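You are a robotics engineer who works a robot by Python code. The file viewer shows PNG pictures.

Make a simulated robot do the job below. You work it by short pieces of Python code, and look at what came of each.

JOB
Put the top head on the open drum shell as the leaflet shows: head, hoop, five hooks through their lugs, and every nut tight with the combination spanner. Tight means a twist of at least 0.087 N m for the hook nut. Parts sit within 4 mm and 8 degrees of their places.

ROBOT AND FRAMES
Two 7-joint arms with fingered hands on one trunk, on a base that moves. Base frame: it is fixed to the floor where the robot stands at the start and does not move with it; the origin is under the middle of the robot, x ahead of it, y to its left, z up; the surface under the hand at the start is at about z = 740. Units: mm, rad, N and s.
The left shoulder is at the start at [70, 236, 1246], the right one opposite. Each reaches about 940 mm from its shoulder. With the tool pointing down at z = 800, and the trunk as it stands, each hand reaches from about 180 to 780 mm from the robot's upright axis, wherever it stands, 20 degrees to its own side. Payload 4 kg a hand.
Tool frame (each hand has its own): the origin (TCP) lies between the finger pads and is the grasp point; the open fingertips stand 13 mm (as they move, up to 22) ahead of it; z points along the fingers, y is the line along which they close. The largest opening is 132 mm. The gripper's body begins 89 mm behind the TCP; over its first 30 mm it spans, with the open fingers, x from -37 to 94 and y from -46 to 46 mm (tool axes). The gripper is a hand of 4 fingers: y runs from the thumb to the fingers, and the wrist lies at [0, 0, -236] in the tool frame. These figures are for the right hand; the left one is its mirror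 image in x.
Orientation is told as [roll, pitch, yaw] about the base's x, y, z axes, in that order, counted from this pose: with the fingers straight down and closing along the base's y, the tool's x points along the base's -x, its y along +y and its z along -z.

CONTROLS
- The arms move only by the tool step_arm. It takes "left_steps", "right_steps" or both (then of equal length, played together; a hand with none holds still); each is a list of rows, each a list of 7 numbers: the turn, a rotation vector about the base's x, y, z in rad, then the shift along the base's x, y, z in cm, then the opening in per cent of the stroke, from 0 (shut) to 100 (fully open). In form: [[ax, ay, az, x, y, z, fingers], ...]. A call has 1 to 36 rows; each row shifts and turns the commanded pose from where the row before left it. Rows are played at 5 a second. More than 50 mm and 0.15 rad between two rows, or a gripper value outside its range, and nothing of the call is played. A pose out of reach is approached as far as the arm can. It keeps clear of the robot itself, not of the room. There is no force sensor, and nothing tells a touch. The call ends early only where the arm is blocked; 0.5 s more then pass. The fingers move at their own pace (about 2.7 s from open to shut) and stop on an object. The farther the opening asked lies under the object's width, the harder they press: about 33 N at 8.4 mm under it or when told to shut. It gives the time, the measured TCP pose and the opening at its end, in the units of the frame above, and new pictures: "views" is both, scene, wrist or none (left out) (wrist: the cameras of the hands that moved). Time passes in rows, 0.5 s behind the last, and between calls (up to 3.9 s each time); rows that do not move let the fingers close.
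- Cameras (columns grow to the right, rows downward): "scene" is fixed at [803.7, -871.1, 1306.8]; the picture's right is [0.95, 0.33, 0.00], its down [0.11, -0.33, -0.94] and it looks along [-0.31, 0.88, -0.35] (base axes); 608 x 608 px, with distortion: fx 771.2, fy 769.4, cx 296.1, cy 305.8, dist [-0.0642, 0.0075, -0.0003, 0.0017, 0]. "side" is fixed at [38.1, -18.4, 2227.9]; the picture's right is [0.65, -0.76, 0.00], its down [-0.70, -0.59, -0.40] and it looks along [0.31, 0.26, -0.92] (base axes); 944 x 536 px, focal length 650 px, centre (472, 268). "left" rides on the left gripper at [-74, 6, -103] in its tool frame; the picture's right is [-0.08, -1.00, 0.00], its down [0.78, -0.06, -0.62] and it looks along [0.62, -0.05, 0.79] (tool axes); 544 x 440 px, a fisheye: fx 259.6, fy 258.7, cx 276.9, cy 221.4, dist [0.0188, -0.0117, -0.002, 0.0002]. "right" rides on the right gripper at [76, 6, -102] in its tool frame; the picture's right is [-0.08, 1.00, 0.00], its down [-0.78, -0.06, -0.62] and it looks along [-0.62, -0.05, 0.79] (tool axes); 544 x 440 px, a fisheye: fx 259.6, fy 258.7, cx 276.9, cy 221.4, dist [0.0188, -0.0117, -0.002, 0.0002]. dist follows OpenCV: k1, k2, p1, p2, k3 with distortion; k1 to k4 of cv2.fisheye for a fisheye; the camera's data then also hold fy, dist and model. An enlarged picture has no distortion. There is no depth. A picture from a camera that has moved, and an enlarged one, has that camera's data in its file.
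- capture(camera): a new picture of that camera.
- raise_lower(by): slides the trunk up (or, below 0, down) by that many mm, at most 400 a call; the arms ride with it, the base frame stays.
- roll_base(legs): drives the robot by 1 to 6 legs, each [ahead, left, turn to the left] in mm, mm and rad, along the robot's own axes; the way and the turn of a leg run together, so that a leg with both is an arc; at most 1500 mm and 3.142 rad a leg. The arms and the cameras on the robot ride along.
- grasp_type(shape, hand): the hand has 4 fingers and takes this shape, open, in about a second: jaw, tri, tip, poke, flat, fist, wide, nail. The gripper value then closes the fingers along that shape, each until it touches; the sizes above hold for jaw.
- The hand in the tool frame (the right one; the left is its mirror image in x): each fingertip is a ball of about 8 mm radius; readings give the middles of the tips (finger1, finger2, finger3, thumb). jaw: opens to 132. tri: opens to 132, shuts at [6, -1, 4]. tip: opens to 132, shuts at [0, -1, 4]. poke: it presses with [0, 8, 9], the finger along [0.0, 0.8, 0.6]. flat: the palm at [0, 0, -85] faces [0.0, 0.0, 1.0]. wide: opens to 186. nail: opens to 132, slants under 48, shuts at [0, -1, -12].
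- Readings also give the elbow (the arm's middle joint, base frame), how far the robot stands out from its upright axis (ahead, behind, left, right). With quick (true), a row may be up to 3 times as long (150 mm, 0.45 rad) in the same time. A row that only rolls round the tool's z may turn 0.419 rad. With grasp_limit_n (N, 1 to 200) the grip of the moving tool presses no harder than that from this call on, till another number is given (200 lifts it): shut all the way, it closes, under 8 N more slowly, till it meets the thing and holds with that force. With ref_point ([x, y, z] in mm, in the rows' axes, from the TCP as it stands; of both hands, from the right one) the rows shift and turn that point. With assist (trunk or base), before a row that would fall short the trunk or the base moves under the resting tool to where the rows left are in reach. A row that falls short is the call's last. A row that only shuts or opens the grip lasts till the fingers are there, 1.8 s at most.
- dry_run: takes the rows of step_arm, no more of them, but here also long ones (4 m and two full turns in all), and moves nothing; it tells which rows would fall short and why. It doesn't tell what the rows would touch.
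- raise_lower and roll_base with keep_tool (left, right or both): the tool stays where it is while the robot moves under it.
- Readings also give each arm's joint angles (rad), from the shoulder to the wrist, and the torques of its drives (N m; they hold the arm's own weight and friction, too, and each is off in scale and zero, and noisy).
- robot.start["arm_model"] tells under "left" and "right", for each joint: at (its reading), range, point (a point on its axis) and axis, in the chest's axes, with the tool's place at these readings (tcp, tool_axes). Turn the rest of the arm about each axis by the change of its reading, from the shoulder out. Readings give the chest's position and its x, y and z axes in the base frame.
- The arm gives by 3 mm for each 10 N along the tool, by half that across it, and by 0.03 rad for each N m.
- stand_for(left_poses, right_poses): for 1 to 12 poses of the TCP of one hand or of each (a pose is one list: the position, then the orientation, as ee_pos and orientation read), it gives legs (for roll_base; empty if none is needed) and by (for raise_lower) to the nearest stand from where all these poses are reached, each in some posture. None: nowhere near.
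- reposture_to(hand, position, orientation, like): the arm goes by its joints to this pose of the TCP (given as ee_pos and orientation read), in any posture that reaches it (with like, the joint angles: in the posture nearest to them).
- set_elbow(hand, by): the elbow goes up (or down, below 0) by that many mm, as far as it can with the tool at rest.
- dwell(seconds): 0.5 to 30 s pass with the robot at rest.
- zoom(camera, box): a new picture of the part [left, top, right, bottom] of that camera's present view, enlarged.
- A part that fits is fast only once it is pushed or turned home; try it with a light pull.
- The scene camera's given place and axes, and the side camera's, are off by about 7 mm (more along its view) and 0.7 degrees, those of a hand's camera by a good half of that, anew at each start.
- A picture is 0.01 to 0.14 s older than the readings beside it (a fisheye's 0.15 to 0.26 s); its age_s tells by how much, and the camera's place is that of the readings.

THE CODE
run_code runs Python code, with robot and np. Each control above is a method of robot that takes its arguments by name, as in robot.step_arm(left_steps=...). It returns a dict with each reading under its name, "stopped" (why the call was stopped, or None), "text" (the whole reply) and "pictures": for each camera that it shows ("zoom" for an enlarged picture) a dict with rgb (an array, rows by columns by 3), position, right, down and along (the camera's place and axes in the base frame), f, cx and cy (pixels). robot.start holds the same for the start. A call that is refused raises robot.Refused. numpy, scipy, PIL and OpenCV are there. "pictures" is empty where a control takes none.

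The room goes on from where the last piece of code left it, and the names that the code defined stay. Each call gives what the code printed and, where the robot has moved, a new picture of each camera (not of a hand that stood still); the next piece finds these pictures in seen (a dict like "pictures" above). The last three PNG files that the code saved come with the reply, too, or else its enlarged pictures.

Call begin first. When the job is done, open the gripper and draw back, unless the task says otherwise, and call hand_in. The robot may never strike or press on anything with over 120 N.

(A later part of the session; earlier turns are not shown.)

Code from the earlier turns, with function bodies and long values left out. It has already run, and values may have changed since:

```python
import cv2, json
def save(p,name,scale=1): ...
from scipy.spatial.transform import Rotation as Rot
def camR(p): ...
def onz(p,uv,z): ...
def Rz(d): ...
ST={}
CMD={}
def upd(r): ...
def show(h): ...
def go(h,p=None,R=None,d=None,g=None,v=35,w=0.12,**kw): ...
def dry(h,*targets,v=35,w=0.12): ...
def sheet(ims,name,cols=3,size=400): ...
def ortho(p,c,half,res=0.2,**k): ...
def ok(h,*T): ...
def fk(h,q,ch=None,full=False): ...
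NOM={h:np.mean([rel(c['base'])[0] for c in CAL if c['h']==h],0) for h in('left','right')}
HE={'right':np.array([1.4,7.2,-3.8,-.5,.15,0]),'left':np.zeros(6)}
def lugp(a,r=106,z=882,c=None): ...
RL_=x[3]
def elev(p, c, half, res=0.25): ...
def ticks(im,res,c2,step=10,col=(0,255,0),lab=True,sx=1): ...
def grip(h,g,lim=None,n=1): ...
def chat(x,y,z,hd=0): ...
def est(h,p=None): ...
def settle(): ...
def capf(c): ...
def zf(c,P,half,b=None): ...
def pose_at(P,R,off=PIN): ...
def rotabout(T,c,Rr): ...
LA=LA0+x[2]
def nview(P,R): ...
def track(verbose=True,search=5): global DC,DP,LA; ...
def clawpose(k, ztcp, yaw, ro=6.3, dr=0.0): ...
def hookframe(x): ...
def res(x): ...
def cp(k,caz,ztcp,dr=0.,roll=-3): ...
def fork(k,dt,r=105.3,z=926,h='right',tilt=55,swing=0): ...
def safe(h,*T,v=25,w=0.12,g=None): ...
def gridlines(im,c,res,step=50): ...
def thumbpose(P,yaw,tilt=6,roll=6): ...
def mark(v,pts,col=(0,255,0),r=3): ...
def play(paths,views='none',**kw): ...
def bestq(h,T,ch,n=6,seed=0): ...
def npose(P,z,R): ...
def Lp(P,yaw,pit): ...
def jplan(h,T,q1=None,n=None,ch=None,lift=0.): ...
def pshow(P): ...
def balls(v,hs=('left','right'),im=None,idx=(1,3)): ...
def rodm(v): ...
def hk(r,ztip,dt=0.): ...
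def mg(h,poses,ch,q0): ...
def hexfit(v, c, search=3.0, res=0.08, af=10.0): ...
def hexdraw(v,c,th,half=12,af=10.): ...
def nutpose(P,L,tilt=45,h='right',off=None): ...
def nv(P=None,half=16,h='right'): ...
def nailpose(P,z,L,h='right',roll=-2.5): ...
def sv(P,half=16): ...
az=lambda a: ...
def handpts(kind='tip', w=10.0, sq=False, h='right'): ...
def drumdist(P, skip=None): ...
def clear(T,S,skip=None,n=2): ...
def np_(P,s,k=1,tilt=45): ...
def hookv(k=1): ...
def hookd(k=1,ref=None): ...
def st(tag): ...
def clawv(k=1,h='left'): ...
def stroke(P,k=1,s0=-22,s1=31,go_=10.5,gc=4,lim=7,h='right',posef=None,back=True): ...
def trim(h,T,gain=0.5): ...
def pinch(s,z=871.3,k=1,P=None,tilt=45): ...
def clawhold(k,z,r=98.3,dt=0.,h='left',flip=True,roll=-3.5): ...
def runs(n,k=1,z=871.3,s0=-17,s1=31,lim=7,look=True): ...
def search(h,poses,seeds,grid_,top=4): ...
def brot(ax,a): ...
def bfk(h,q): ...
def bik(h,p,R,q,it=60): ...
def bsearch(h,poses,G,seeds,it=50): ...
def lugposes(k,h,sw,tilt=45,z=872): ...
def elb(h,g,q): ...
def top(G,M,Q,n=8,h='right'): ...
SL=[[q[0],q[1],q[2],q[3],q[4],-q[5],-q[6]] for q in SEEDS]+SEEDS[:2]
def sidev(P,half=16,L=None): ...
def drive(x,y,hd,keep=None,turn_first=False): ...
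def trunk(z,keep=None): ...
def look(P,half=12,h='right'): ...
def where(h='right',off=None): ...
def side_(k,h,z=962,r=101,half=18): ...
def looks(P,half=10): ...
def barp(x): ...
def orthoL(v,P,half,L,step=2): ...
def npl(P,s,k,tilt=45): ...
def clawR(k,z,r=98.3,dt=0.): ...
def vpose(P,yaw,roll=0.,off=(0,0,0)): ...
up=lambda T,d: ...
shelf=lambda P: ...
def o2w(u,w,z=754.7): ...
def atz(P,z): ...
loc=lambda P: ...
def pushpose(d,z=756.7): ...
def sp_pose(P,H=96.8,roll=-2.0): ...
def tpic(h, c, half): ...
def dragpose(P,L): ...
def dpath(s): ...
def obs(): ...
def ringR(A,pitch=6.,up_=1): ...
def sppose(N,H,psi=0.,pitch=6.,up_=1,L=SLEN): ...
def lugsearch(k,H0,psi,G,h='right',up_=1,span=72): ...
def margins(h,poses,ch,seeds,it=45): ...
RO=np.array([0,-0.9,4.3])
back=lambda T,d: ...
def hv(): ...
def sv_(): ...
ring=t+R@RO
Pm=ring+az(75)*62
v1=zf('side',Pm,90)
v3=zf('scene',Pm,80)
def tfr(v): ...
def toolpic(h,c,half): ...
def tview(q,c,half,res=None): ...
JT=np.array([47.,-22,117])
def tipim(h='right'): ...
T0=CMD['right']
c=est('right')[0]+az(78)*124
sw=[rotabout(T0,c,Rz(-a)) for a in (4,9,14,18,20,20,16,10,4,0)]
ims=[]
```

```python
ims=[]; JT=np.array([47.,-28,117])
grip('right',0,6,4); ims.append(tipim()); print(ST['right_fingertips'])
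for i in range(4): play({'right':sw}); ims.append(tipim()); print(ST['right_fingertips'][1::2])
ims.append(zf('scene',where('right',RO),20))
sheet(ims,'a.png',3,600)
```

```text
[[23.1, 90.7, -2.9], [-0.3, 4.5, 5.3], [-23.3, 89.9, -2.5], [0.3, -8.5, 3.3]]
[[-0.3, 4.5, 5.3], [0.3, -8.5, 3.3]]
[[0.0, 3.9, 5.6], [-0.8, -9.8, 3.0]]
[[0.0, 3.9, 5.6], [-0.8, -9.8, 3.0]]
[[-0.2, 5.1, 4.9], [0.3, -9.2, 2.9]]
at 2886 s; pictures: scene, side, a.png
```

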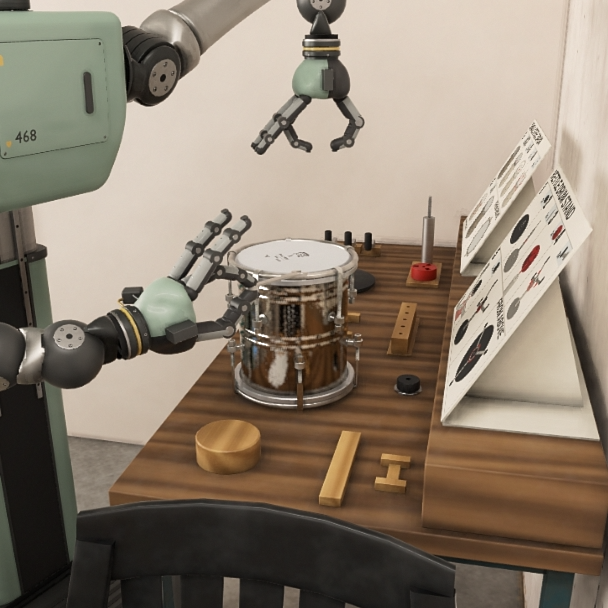

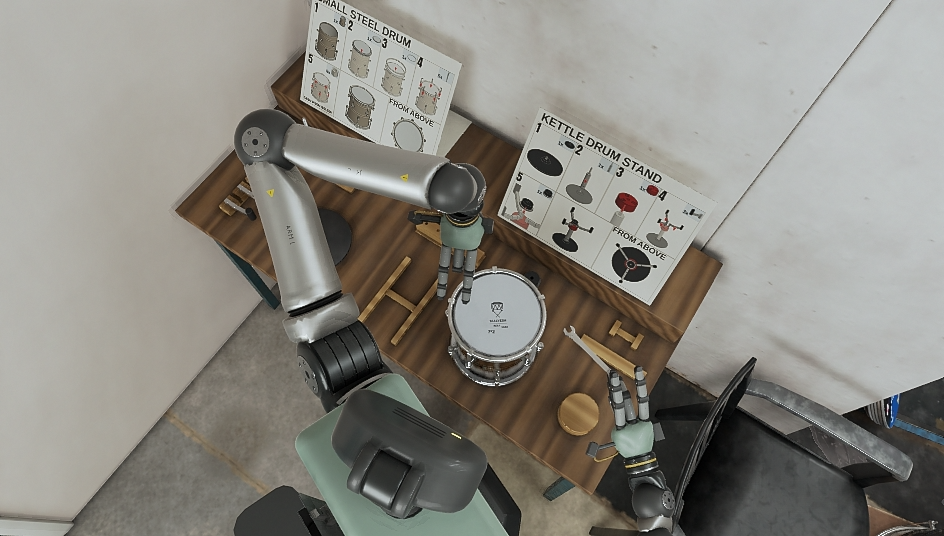

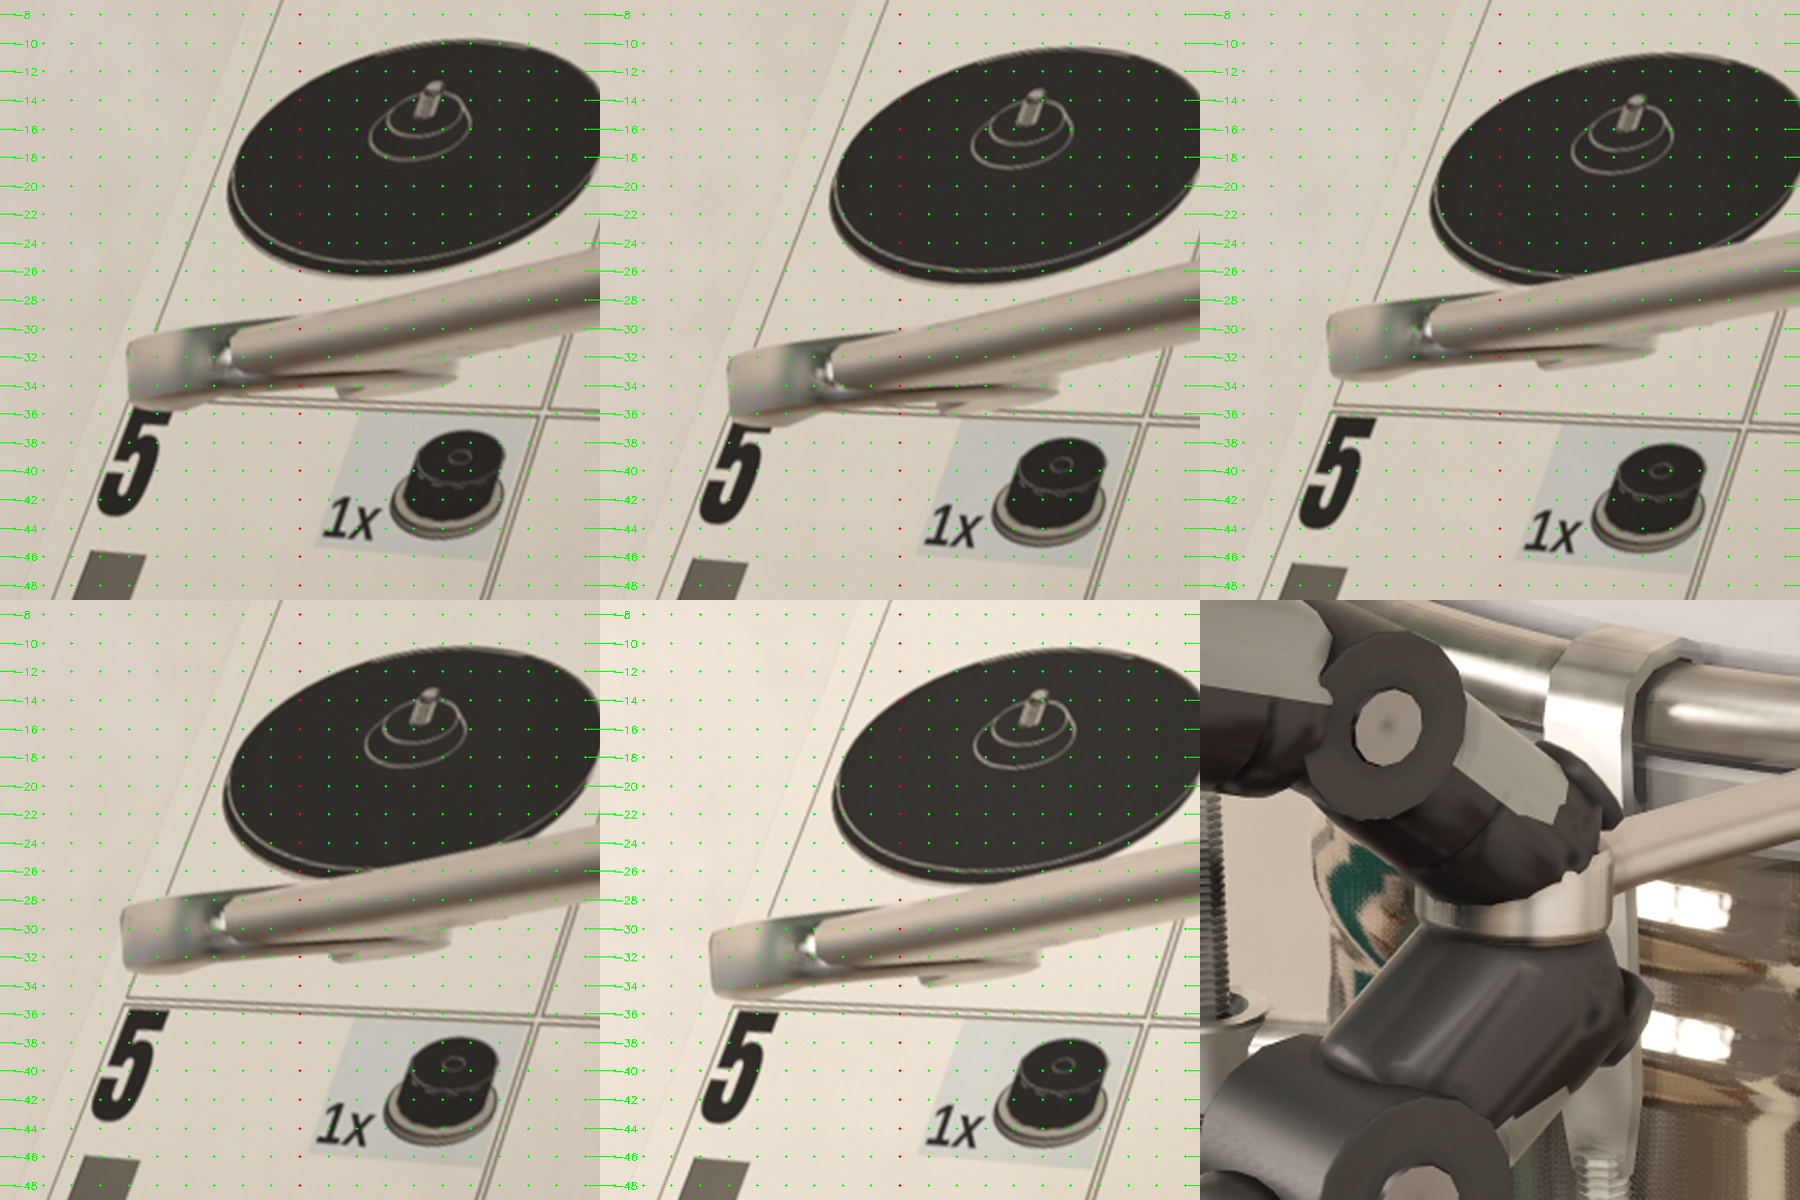

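```python
Tb=pose_at(np.array([436.,21,992]),ringR(55,7,1),RO)
safe('right',Tb,v=10); settle(); Pj=np.array([457.,139,968])
ims=[zf('scene',Pj,30),zf('side',Pj,30)]
go('right',d=[0,0,-25],v=3); settle(); ims+=[zf('scene',Pj,30)]; JT=np.array([52.,-17,115]); ims.append(tipim())
sheet(ims,'a.png',2,600); print(where('right',RO),ST['right_fingertips'])
```

```text
[437.274  20.687 965.974] [[23.1, 90.7, -2.9], [-0.3, 3.9, 5.3], [-22.7, 91.0, -2.3], [0.1, -10.1, 3.5]]
at 2890 s; pictures: scene, right, side, a.png
```

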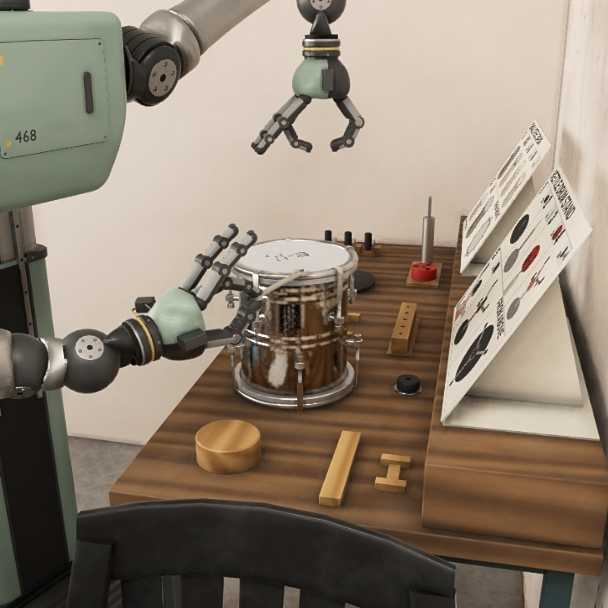

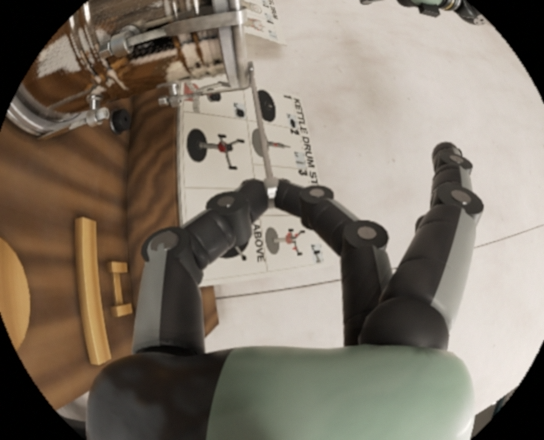

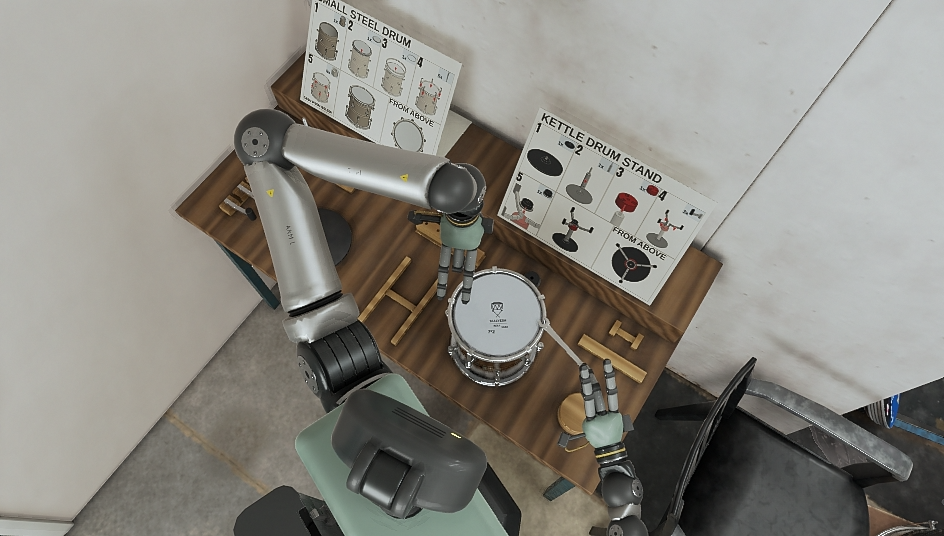

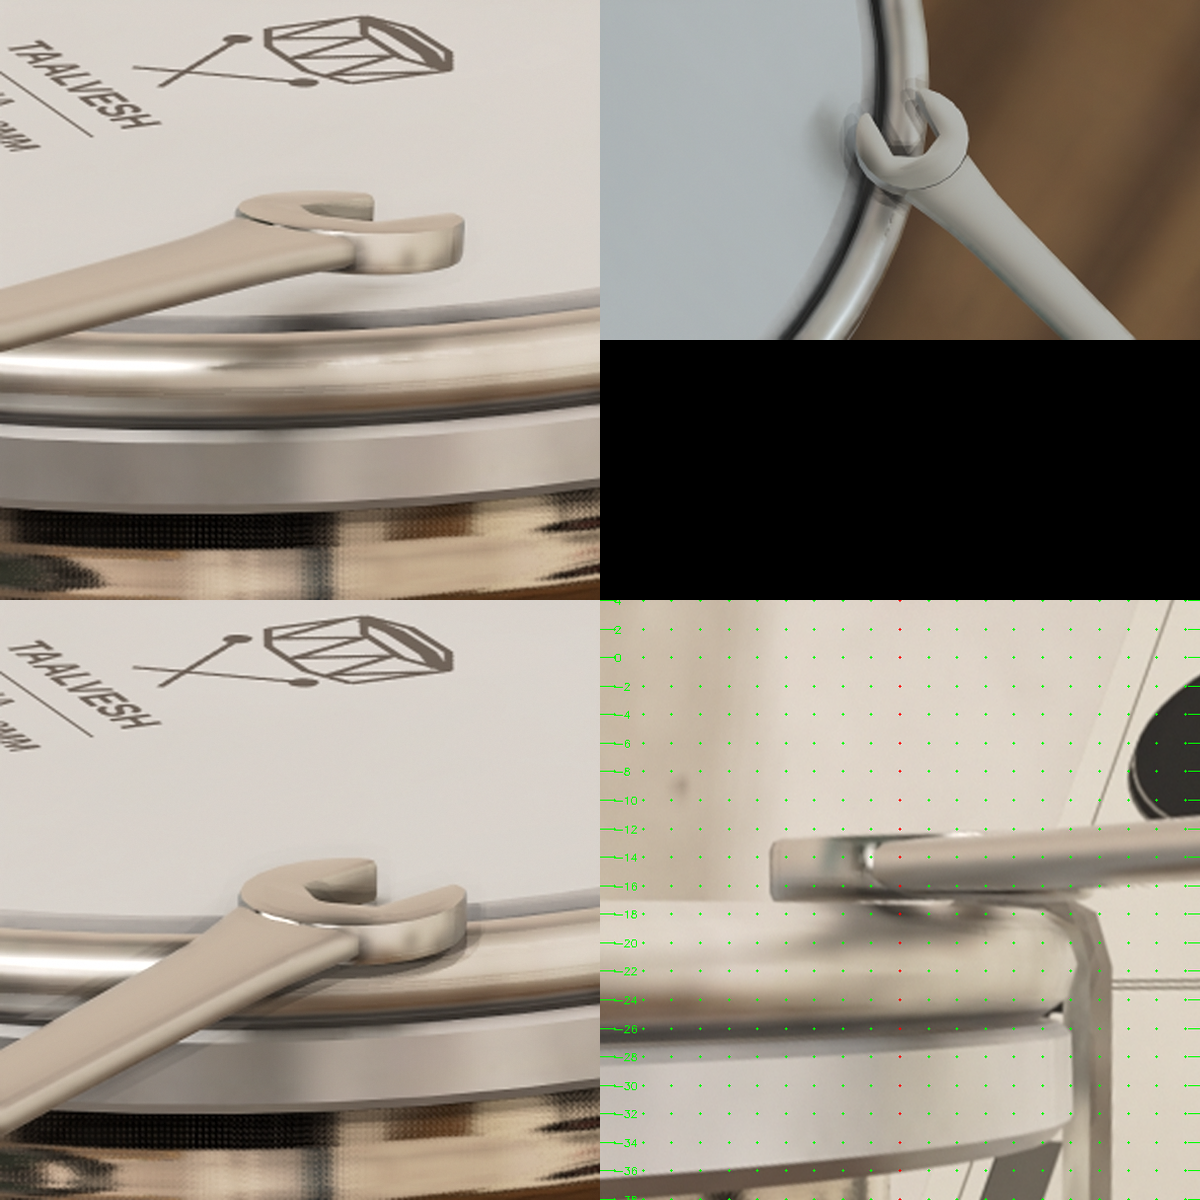

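```python
grip('right',2.7,200,2); settle(); print(ST['right_grip_width'],ST['right_fingertips'])
ims=[zf('scene',where('right',RO),20)]
grip('right',0.3,200,2); settle(); print(ST['right_grip_width'],ST['right_fingertips'])
ims.append(zf('scene',where('right',RO),20))
go('right',d=[0,0,35],v=5); go('right',d=[5,-45,0],v=10); JT=np.array([52.,-22,115]); ims.append(tipim())
T0=CMD['right']; c=est('right')[0]+az(78)*124
sw=[rotabout(T0,c,Rz(-a)) for a in (4,9,14,18,20,20,16,10,4,0)]
assert ok('right',*sw)
for i in range(3): play({'right':sw}); ims.append(tipim()); print(ST['right_fingertips'][1::2])
sheet(ims,'a.png',3,600)
```

```text
2.5 [[23.1, 90.7, -2.9], [-0.2, 7.7, 5.4], [-22.7, 91.0, -2.3], [0.4, -12.9, 3.7]]
0.5 [[22.5, 87.3, -0.6], [0.0, 2.7, 1.7], [-22.9, 86.5, 0.1], [0.1, -7.5, 1.5]]
[[0.0, 2.7, 1.7], [0.8, -7.7, 1.5]]
[[0.0, 2.7, 1.7], [0.8, -7.7, 1.5]]
[[-0.1, 1.4, 2.6], [0.8, -7.7, 1.5]]
at 2906 s; pictures: scene, right, side, a.png
```

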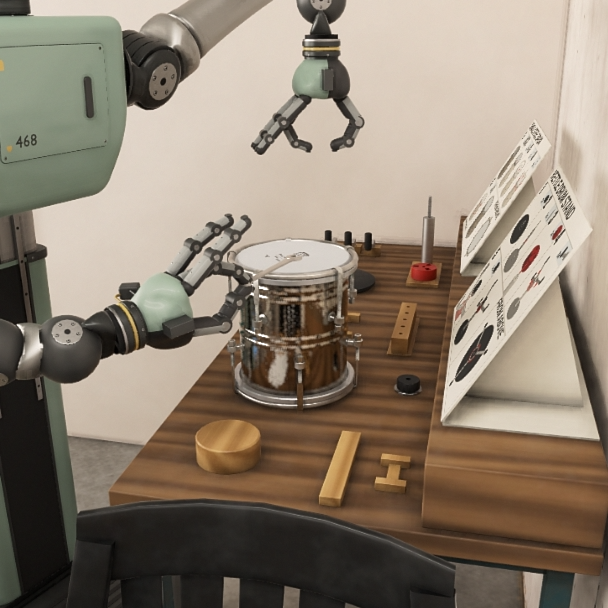

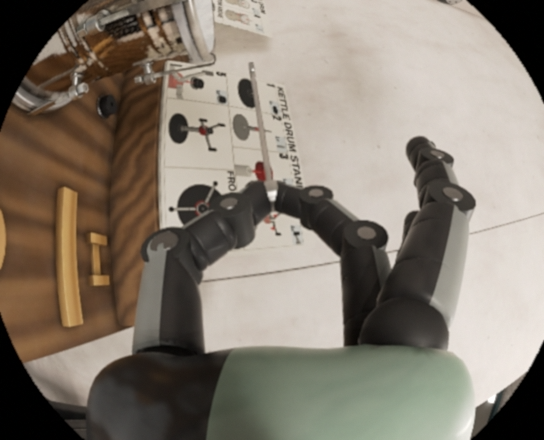

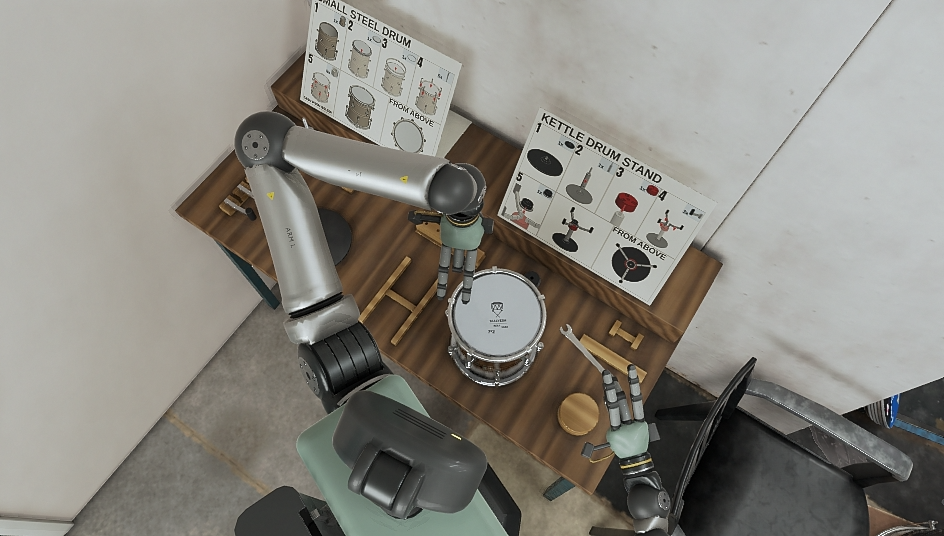

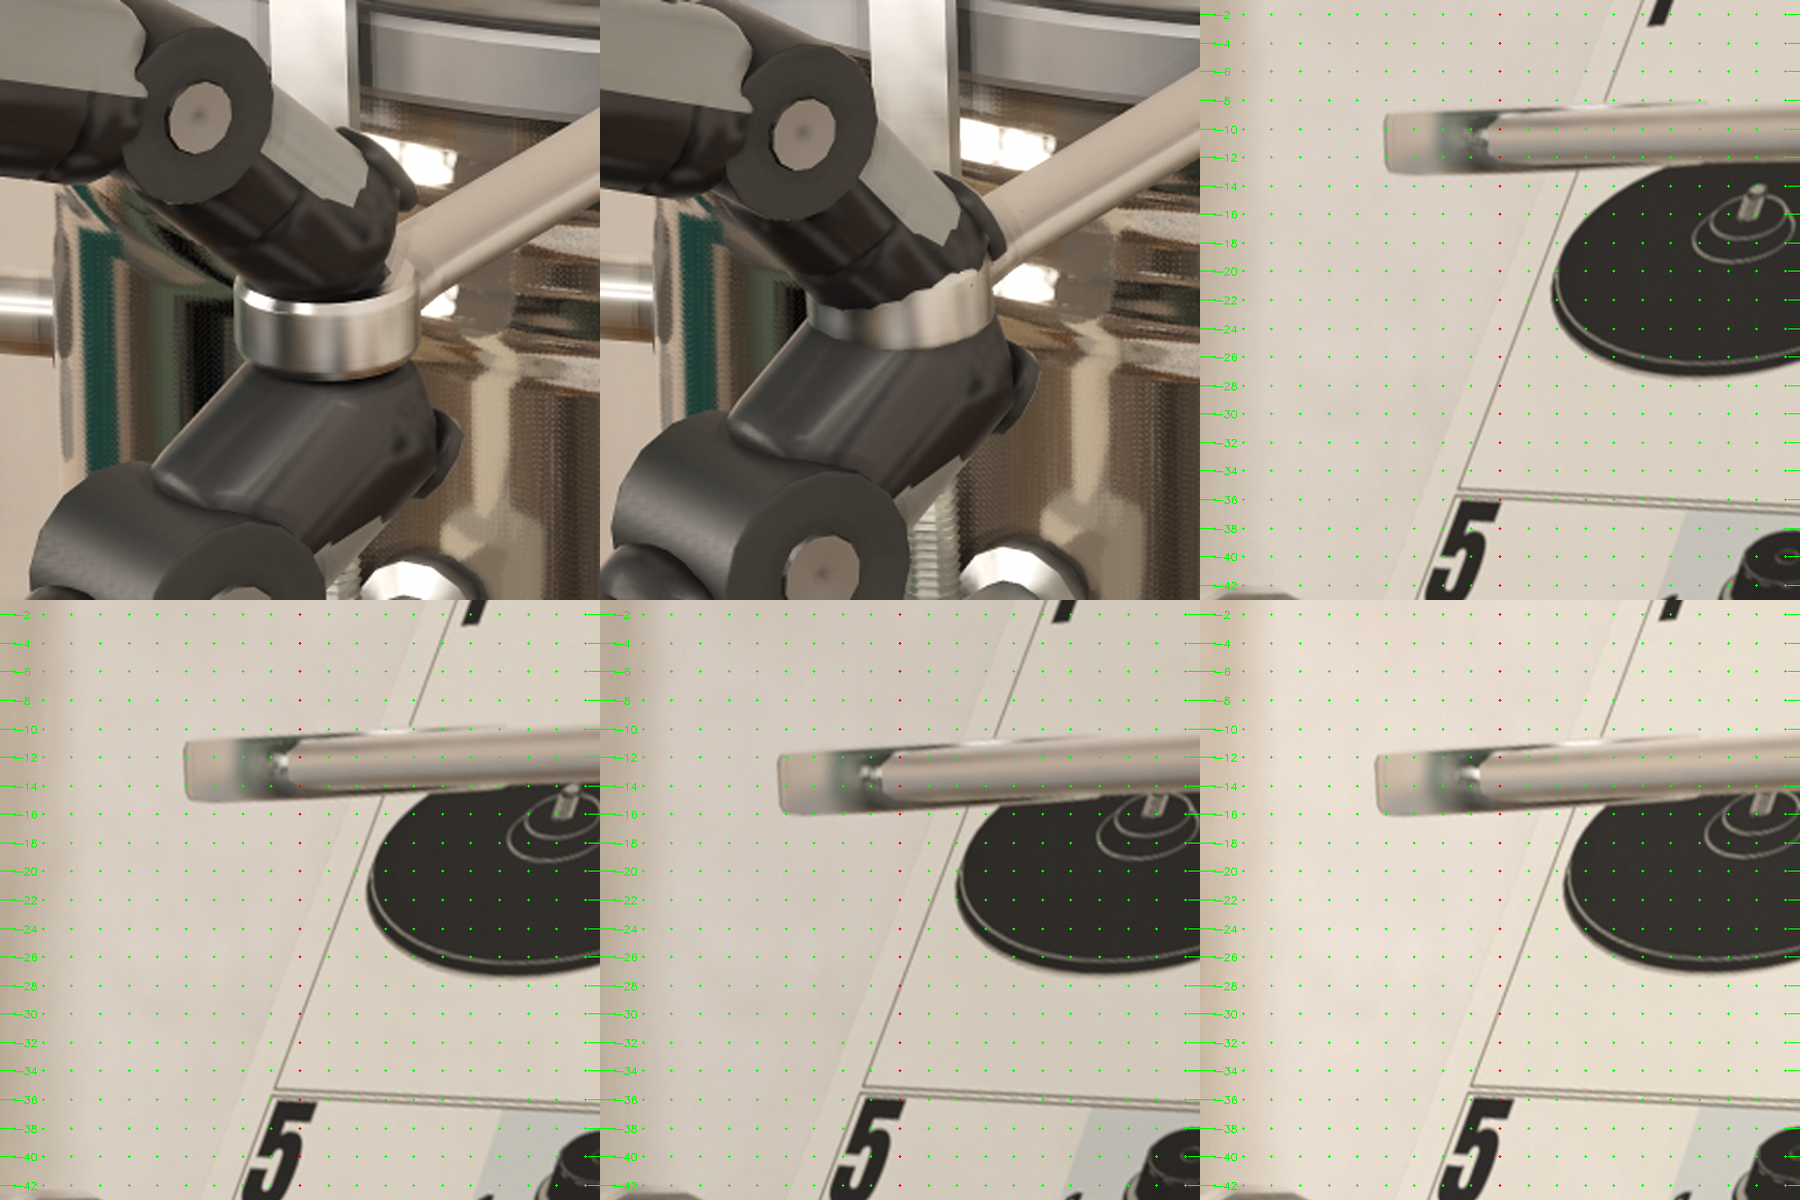

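```python
vs=capf('side'); vc=capf('scene')
c=np.array([450.,-150,846]); im=ortho(vs,c,400,0.8)
im=np.ascontiguousarray(im.astype(np.uint8))
for x in range(100,851,100):
    r=int((400-(x-c[0]))/0.8); cv2.line(im,(0,r),(1000,r),(0,255,0),1); cv2.putText(im,str(x),(2,r-2),0,0.5,(255,255,0))
for y in range(-500,251,100):
    r=int((400-(y-c[1]))/0.8); cv2.line(im,(r,0),(r,1000),(0,255,0),1); cv2.putText(im,str(y),(r+2,14),0,0.5,(255,255,0))
save(im,'a.png')
for uv in [(78,512),(150,502),(220,500),(300,507),(380,525),(455,558)]: print(uv,onz(vc,np.array([uv],float),846))
```

```text
(78, 512) [[ 378.8   -327.677  846.   ]]
(150, 502) [[ 440.062 -287.791  846.   ]]
(220, 500) [[ 507.546 -260.951  846.   ]]
(300, 507) [[ 590.334 -246.185  846.   ]]
(380, 525) [[ 674.844 -250.079  846.   ]]
(455, 558) [[ 752.383 -277.677  846.   ]]
at 2906 s; pictures: a.png
```

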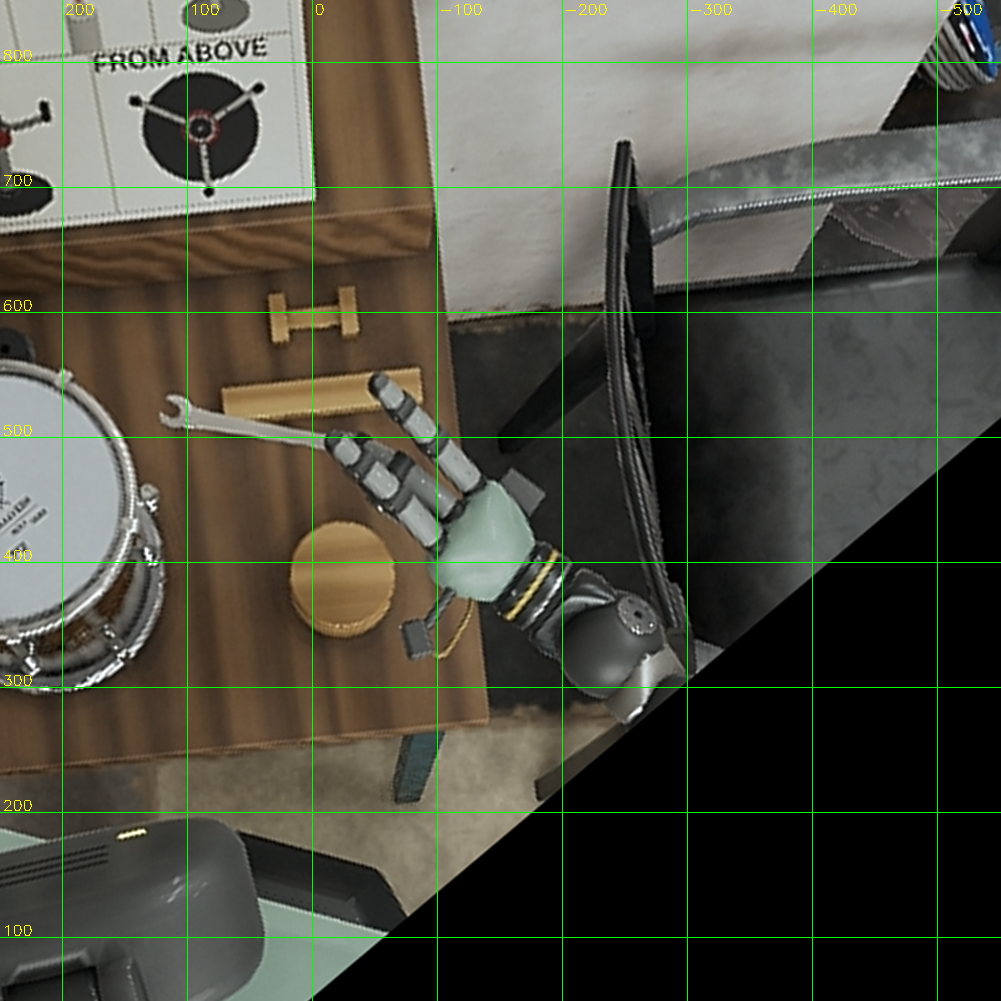

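```python
RO=np.array([0,-2.7,2.2]); JT=np.array([49.1,-13.8,115.6])
def spose(N,H,J=None,tilt=3.5,up_=1,h='right'):
    # hand pose that puts the jaw centre J (tool frame) at N, handle toward azimuth H, ring end raised by tilt
    J=JT if J is None else J; s=J-RO; s=s/np.linalg.norm(s)
    n=np.array([0,1.,0]); fl=np.array([0,s[1]/s[2],1.]); n=np.array([0,1.,-s[1]/s[2]]); n/=np.linalg.norm(n)   # plane of the spanner: holds the tool's x
    n=n*up_; Bt=np.c_[s,np.cross(n,s),n]
    Bw=np.c_[az(H+180),az(H+270),[0,0,1.]]; ja=H+180-14.6*JS[h]
    Rt=Rot.from_rotvec(az(ja+90)*np.radians(tilt)).as_matrix()
    return pose_at(N,Rt@Bw@Bt.T,J)
JS={'right':1,'left':-1}
T=spose(lugp(LA[1],RL_,873),200); print(T, T[0]+T[1]@RO, T[0]-236*T[1][:,2])
HS3=[[0.3,0.3,-0.8,1.6,0.5,0,0],[0.9,0.8,-1.5,1.7,0.2,0.5,0.9],[0.0,0.3,-1.0,1.6,1.0,-0.3,0]]
def lugsearch(k,H0,G,h='right',span=68,J=None,flips=(False,True)):
    N=lugp(LA[k],RL_,873); poses=[spose(N,H0+d,J,h=h) for d in np.linspace(-2,span,4)]
    M,Q=bsearch(h,poses,G,HS3,35)
    for i in range(len(G)):
        if M[i]>0:
            for q in Q[i][[0,1,3]]:
                P=fk(h,q,chat(*G[i]),True)[2]
                if min(np.hypot(*(P[j,:2]-G[i][:2])) for j in(4,5,6))<270: M[i]=-0.01
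    o='left' if h=='right' else 'right'; good=M>0.1; res=[]
    for fl in flips:
        MC=np.full(len(G),-1.); QC=np.zeros((len(G),1,7))
        if good.any(): MC[good],QC[good]=bsearch(o,[clawhold(k,962,h=o,flip=fl)],G[good],SL+[[1.8,0.3,-2,1.8,-1.1,0,2.5],[1.8,0.3,-2,1.8,-1.1,0,-2.5]],35)
        S=np.minimum(M,MC*2.5)
        for i in np.argsort(-S)[:3]: print(k,H0,'flip',fl,G[i],'m',round(M[i],2),round(MC[i],2),Q[i][0].round(1),Q[i][-1].round(1),QC[i][0].round(1),elb(h,G[i],Q[i][0])[0],elb(h,G[i],Q[i][-1])[0],elb(o,G[i],QC[i][0])[0])
G=np.array([[x,y,z,hd] for x in(-250,-175,-100,-25,50) for y in(150,230,310,390,470) for z in(1230,1300) for hd in(-60,-40,-20,0)],float)
for H0 in (195,210): lugsearch(1,H0,G)
```

```text
(array([276.294,  82.066, 882.946]), array([[ 0.057, -0.037,  0.998],
       [ 0.998,  0.011, -0.057],
       [-0.009,  0.999,  0.037]])) [278.588  81.91  880.33 ] [ 40.843  95.545 874.172]
1 195 flip False [ -25.  470. 1230.  -40.] m 0.45 0.34 [ 0.2  0.9 -1.4  2.1  0.9  0.   0.5] [ 1.   0.5 -1.6  0.7 -0.1  1.6  0.9] [ 2.1  0.  -2.2  1.6 -1.   0.5 -2.7] [-245.   12. 1000.] [   8.  -35. 1068.] [ 409.  401. 1397.]
1 195 flip False [-175.  390. 1230.  -20.] m 0.51 0.17 [-0.1  0.6 -0.9  2.   0.8 -0.1  0.2] [ 0.9  0.7 -1.3  0.8 -0.3  1.3  0.7] [ 1.8 -0.2 -2.   0.9 -1.3  0.5  2.8] [-262.   -9.  925.] [ -32. -116. 1060.] [ 250.  394. 1311.]
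1 195 flip False [  50.  470. 1300.  -40.] m 0.38 0.38 [ 0.   0.9 -1.4  1.9  1.   0.3  0.6] [ 0.9  0.5 -1.7  0.6 -0.   1.6  0.8] [ 1.9 -0.  -2.1  1.7 -1.   0.3 -2.5] [-209.   39. 1070.] [  47.  -30. 1107.] [ 484.  366. 1410.]
1 195 flip True [ -25.  470. 1230.  -40.] m 0.45 0.42 [ 0.2  0.9 -1.4  2.1  0.9  0.   0.5] [ 1.   0.5 -1.6  0.7 -0.1  1.6  0.9] [ 2.   0.1 -2.1  1.5 -1.   0.5  0.4] [-245.   12. 1000.] [   8.  -35. 1068.] [ 429.  407. 1374.]
1 195 flip True [  50.  470. 1300.  -40.] m 0.38 0.43 [ 0.   0.9 -1.4  1.9  1.   0.3  0.6] [ 0.9  0.5 -1.7  0.6 -0.   1.6  0.8] [ 1.9  0.  -2.1  1.6 -1.   0.4  0.5] [-209.   39. 1070.] [  47.  -30. 1107.] [ 499.  376. 1400.]
1 195 flip True [  50.  470. 1230.  -40.] m 0.37 0.44 [ 0.1  1.1 -1.4  2.1  1.   0.1  0.5] [ 1.   0.7 -1.6  1.  -0.2  1.5  0.8] [ 2.1  0.  -2.1  1.7 -1.   0.5  0.6] [-219.   10. 1037.] [   1.  -68. 1083.] [ 485.  393. 1384.]
1 210 flip False [  50.  390. 1300.  -20.] m 0.46 0.16 [-0.5  1.  -1.   1.9  1.   0.5  0.6] [ 0.8  0.9 -1.6  1.  -0.2  1.5  0.5] [ 1.9 -0.2 -2.   1.7 -1.   0.3 -2.7] [-143.  -88. 1110.] [ 117. -152. 1136.] [ 453.  378. 1410.]
1 210 flip False [  50.  390. 1230.  -40.] m 0.37 0.47 [ 0.2  1.1 -1.6  2.1  0.8  0.2  0.6] [ 1.1  0.5 -1.8  0.9 -0.2  1.6  0.8] [ 2.2  0.2 -2.1  2.  -1.   0.3 -2.4] [-205.  -93. 1055.] [  79. -128. 1088.] [ 500.  358. 1414.]
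1 210 flip False [ -25.  390. 1230.  -20.] m 0.37 0.21 [-0.   1.1 -1.4  2.1  1.1  0.2  0.6] [ 1.   0.9 -1.6  1.  -0.2  1.5  0.8] [ 2.2 -0.2 -2.2  1.6 -0.9  0.5 -2.8] [-144. -141. 1059.] [  71. -155. 1089.] [ 361.  402. 1404.]
1 210 flip True [-100.  310. 1300.  -20.] m 0.46 0.41 [ 0.   0.8 -1.3  1.9  1.   0.1  0.5] [ 0.9  0.5 -1.6  0.6 -0.   1.5  0.9] [ 1.9  0.1 -2.2  1.5 -1.   0.4  0. ] [-175. -146. 1029.] [  82. -142. 1100.] [ 360.  388. 1396.]
1 210 flip True [  50.  390. 1300.  -20.] m 0.46 0.22 [-0.5  1.  -1.   1.9  1.   0.5  0.6] [ 0.8  0.9 -1.6  1.  -0.2  1.5  0.5] [ 1.9 -0.2 -2.   1.6 -1.1  0.3  0.4] [-143.  -88. 1110.] [ 117. -152. 1136.] [ 471.  390. 1385.]
1 210 flip True [-100.  310. 1230.  -20.] m 0.4 0.41 [ 0.1  0.9 -1.4  2.1  1.   0.   0.4] [ 1.   0.7 -1.5  1.  -0.2  1.4  0.8] [ 2.1  0.1 -2.2  1.6 -1.   0.6  0.1] [-174. -175.  984.] [  50. -198. 1071.] [ 342.  397. 1379.]
at 2906 s; pictures: none, as the robot has not moved
```

```python
G=np.array([[0,430,1260,-38],[-15,450,1250,-40],[-30,420,1250,-35]],float); lugsearch(1,200,G,flips=(False,))
safe('right',(CMD['right'][0]+[0,0,85],CMD['right'][1]),v=12)
print(ST['left_elbow'],ST['right_elbow'])
drive(-10,440,-38); show('right'); show('left'); print(ST['left_elbow'],ST['right_elbow'])
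JT0=JT.copy(); JT=np.array([49.,-16,115]); save(tipim(),'a.png'); JT=JT0
```

```text
1 200 flip False [ -30.  420. 1250.  -35.] m 0.47 0.32 [ 0.1  0.9 -1.4  2.   0.9  0.1  0.5] [ 1.   0.5 -1.6  0.8 -0.1  1.5  0.9] [ 2.1  0.1 -2.2  1.7 -0.9  0.4 -2.7] [-223.  -43. 1015.] [  23.  -89. 1082.] [ 413.  391. 1411.]
1 200 flip False [   0.  430. 1260.  -38.] m 0.45 0.39 [ 0.1  0.9 -1.4  2.   0.9  0.1  0.5] [ 1.   0.5 -1.7  0.7 -0.1  1.6  0.9] [ 2.1  0.1 -2.2  1.8 -1.   0.3 -2.6] [-223.  -28. 1033.] [  36.  -75. 1088.] [ 448.  380. 1413.]
1 200 flip False [ -15.  450. 1250.  -40.] m 0.29 0.37 [ 0.2  0.9 -1.5  2.   0.9  0.1  0.6] [ 1.   0.3 -1.7  0.4 -0.   1.7  1. ] [ 2.1  0.1 -2.2  1.7 -1.   0.4 -2.6] [-237.  -13. 1027.] [  58.  -22. 1072.] [ 433.  389. 1406.]
[264.0, 576.0, 1414.2] [51.1, -461.5, 1128.5]
base None [-6.7, 442.0, -0.674] [-3.4, 440.7, 1240.7] {}
right pos [ 362.5  135.3 1085.5] ori [ 97.288   0.057 -58.499] w 0.8 err [ 0.239 -0.394 -0.876] [0. 0. 0.] q [ 0.895  1.105 -1.445  2.204  0.243  0.243  1.065]
left pos [ 496.3  467.  1110.1] ori [-0.115  0.115 96.2  ] w 28.7 err [-0.688 -0.139 -0.146] [0. 0. 0.] q [ 2.82   1.044 -2.41   2.285 -1.475  0.595  0.232]
[440.6, 759.7, 1414.6] [-170.2, -109.7, 1130.2]
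at 2912 s; pictures: scene, right, left, side, a.png
```

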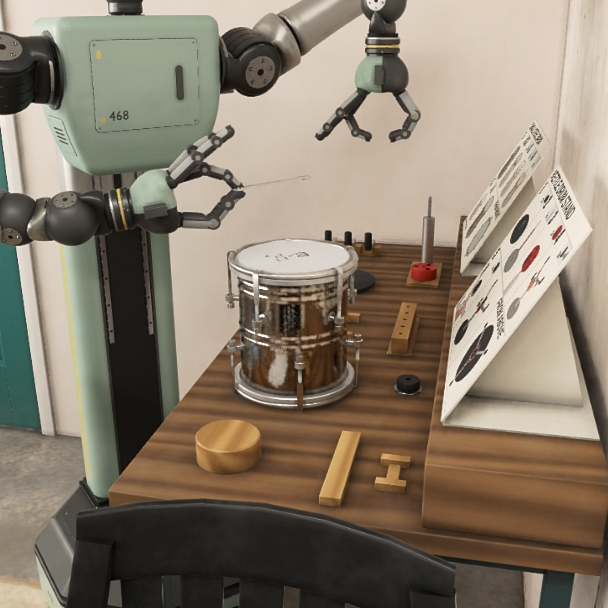

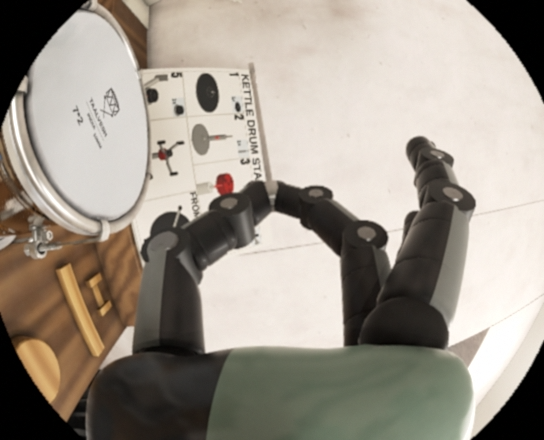

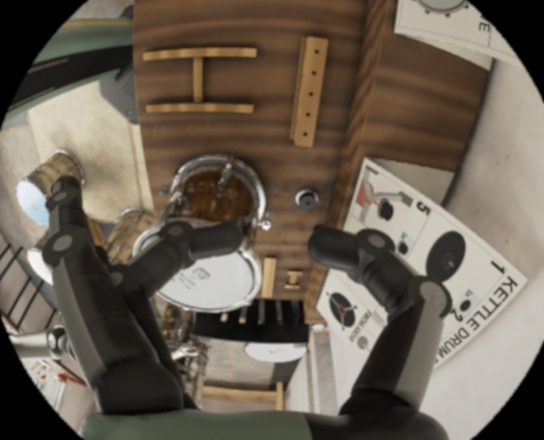

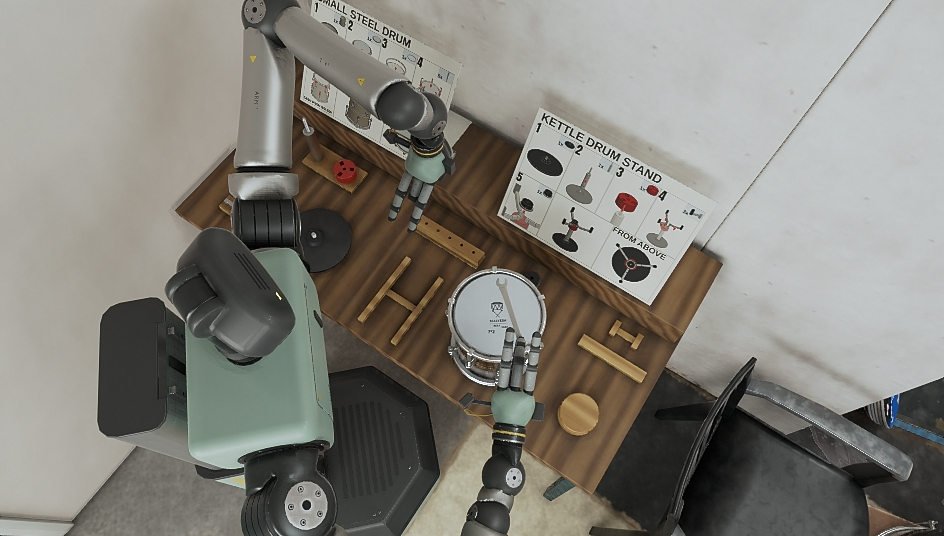

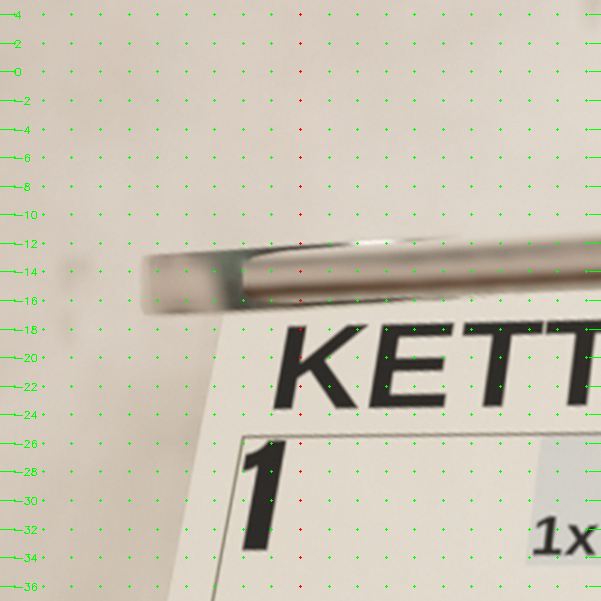

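```python
JT=np.array([49.0,-14.3,115.6]); SRq=handpts('tip',2,sq=True)
K=1; N1=lugp(LA[K],RL_-0.5,873.8); H=203.
jdir=lambda H,h='right':az(H+180-14.6*JS[h])
Tpre=spose(N1-jdir(H)*30+[0,0,-6],H)
Tup=(Tpre[0]+[-25,-10,170],Tpre[1]); Tmid=(Tpre[0]+[-25,-10,30],Tpre[1])
for T in (Tup,Tmid,Tpre,spose(N1,H),spose(N1,H+66)): print(clear(T,SRq))
print(dry('right',Tup,Tmid,Tpre,*[spose(N1,H+d) for d in (0,20,40,66)])[:300])
safe('right',Tup,Tmid,v=20); go('right',*Tpre,v=8); settle(); show('right'); print(ST['right_elbow'],ST['chest position'])
def nview(N,h='right',half=20,res=0.0667):
    v=zf(h,N,half+5); return v,ticks(elev(v,N,half,res),res,N[2],2)
v,im=nview(N1); vs=zf('side',N1-jdir(H)*12,35)
sheet([im,looks(N1-jdir(H)*10,22),ticks(ortho(vs,N1-jdir(H)*15+[0,0,-4],28,0.1,ex=az(H+180-14.6-90),ey=-jdir(H)),0.1,0,2,lab=False)],'a.png',3,600)
```

```text
[(154.0, 'hoop', 30), (174.0, 'shell', 30)]
[(136.0, 'hoop', 61), (139.2, 'low0', 30)]
[(106.2, 'low0', 30), (106.6, 'hoop', 61)]
[(81.2, 'hoop', 61), (87.5, 'low0', 30)]
[(102.9, 'lug1', 31), (106.2, 'hook1', 31)]
right hand would fall short: row 1 (row 1: joint 4 at its end (1 is at the shoulder); short by 23.0 mm and 0.087 rad; another posture of the arm reaches the last pose; with assist the robot looks for a place from which the rows are in reach)
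right fingertips at the last pose, as now bent (base frame
right hand would fall short: row 1 (row 1: joint 4 at its end (1 is at the shoulder); short by 23.0 mm and 0.087 rad; another posture of the arm reaches the last pose; with assist the robot looks for a place from which the rows are in reach)
right fingertips at the last pose, as now bent (base frame): [[225.0, 86.0, 984.0], [227.0, 62.0, 909.0], [221.0, 40.0, 992.0], [226.0, 62.0, 900.0]]
Traceback (most recent call last):
  File "code385", line 8, in <module>
    safe('right',Tup,Tmid,v=20); go('right',*Tpre,v=8); settle(); show('right'); print(ST['right_elbow'],ST['chest position'])
    ~~~~^^^^^^^^^^^^^^^^^^^^^^^
  File "code168", line 3, in safe
    assert ok(h,*T),'not reachable'
           ~~^^^^^^
AssertionError: not reachable
at 2912 s; pictures: scene, side
```

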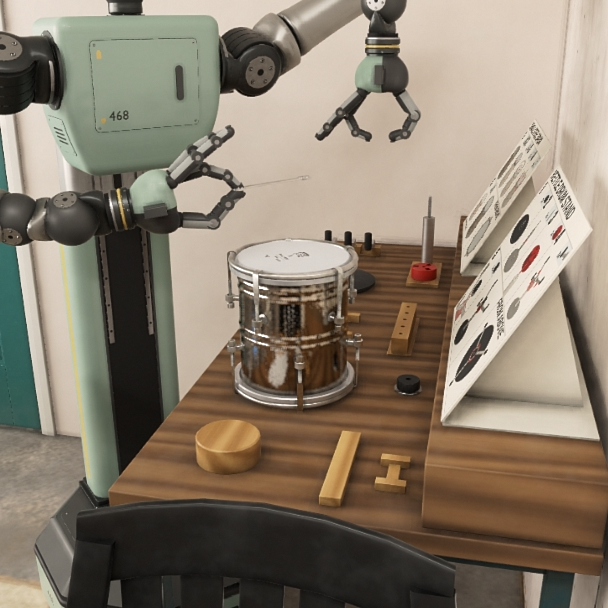

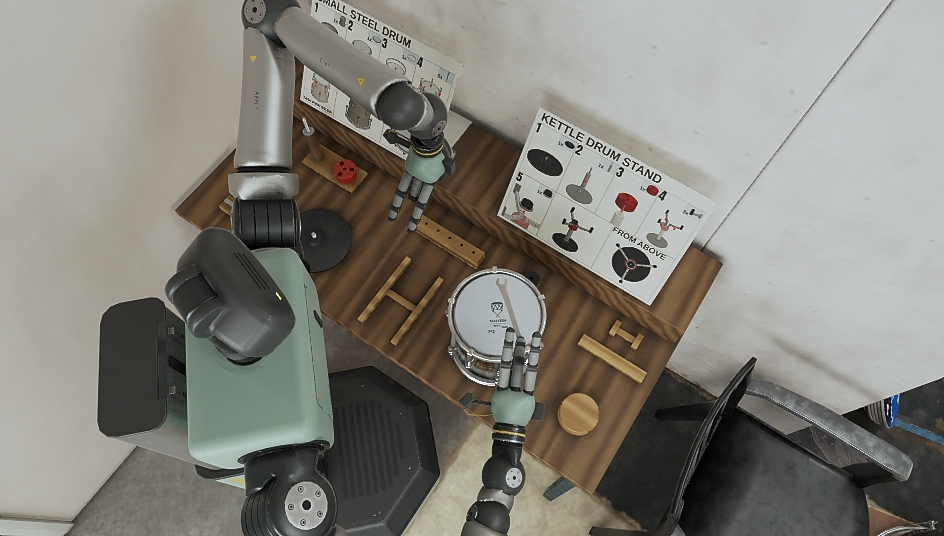

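```python
Tup=spose(N1+[-20,-45,185],230); Tmid=spose(N1+[-25,-35,10],225)
for T in (Tup,Tmid): print(clear(T,SRq),T[0])
print(dry('right',Tup,Tmid,Tpre,*[spose(N1,H+d) for d in (0,20,40,66)])[:300])
safe('right',Tup,Tmid,v=20); safe('right',Tpre,v=10,w=0.07); settle(); show('right'); print(ST['right_elbow'],ST['chest position'])
def nview(N,h='right',half=20,res=0.0667):
    v=zf(h,N,half+5); return v,ticks(elev(v,N,half,res),res,N[2],2)
v,im=nview(N1); vs=zf('side',N1-jdir(H)*12,35)
sheet([im,looks(N1-jdir(H)*10,22),ticks(ortho(vs,N1-jdir(H)*15+[0,0,-4],28,0.1,ex=az(H+180-14.6-90),ey=-jdir(H)),0.1,0,2,lab=False)],'a.png',3,600)
```

```text
[(176.4, 'hook1', 30), (180.3, 'hoop', 30)] [ 293.407  -16.124 1068.736]
[(145.5, 'hoop', 61), (146.1, 'lug1', 31)] [280.356   1.357 893.736]
every row is in reach
right fingertips at the last pose, as now bent (base frame): [[370.0, 9.0, 960.0], [393.0, 1.0, 885.0], [411.0, -13.0, 968.0], [393.0, 1.0, 876.0]]
right pos [247.7  70.8 876.5] ori [ 92.361  -0.63  -90.298] w 0.9 err [-1.373 -1.217 -1.236] [-0.103  0.02  -0.054] q [ 0.319  1.087 -1.62   2.04   0.922  0.209  0.649]
[-236.0, -48.3, 1058.0] [-2.5, 440.1, 1240.3]
at 2919 s; pictures: scene, right, side, a.png
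```

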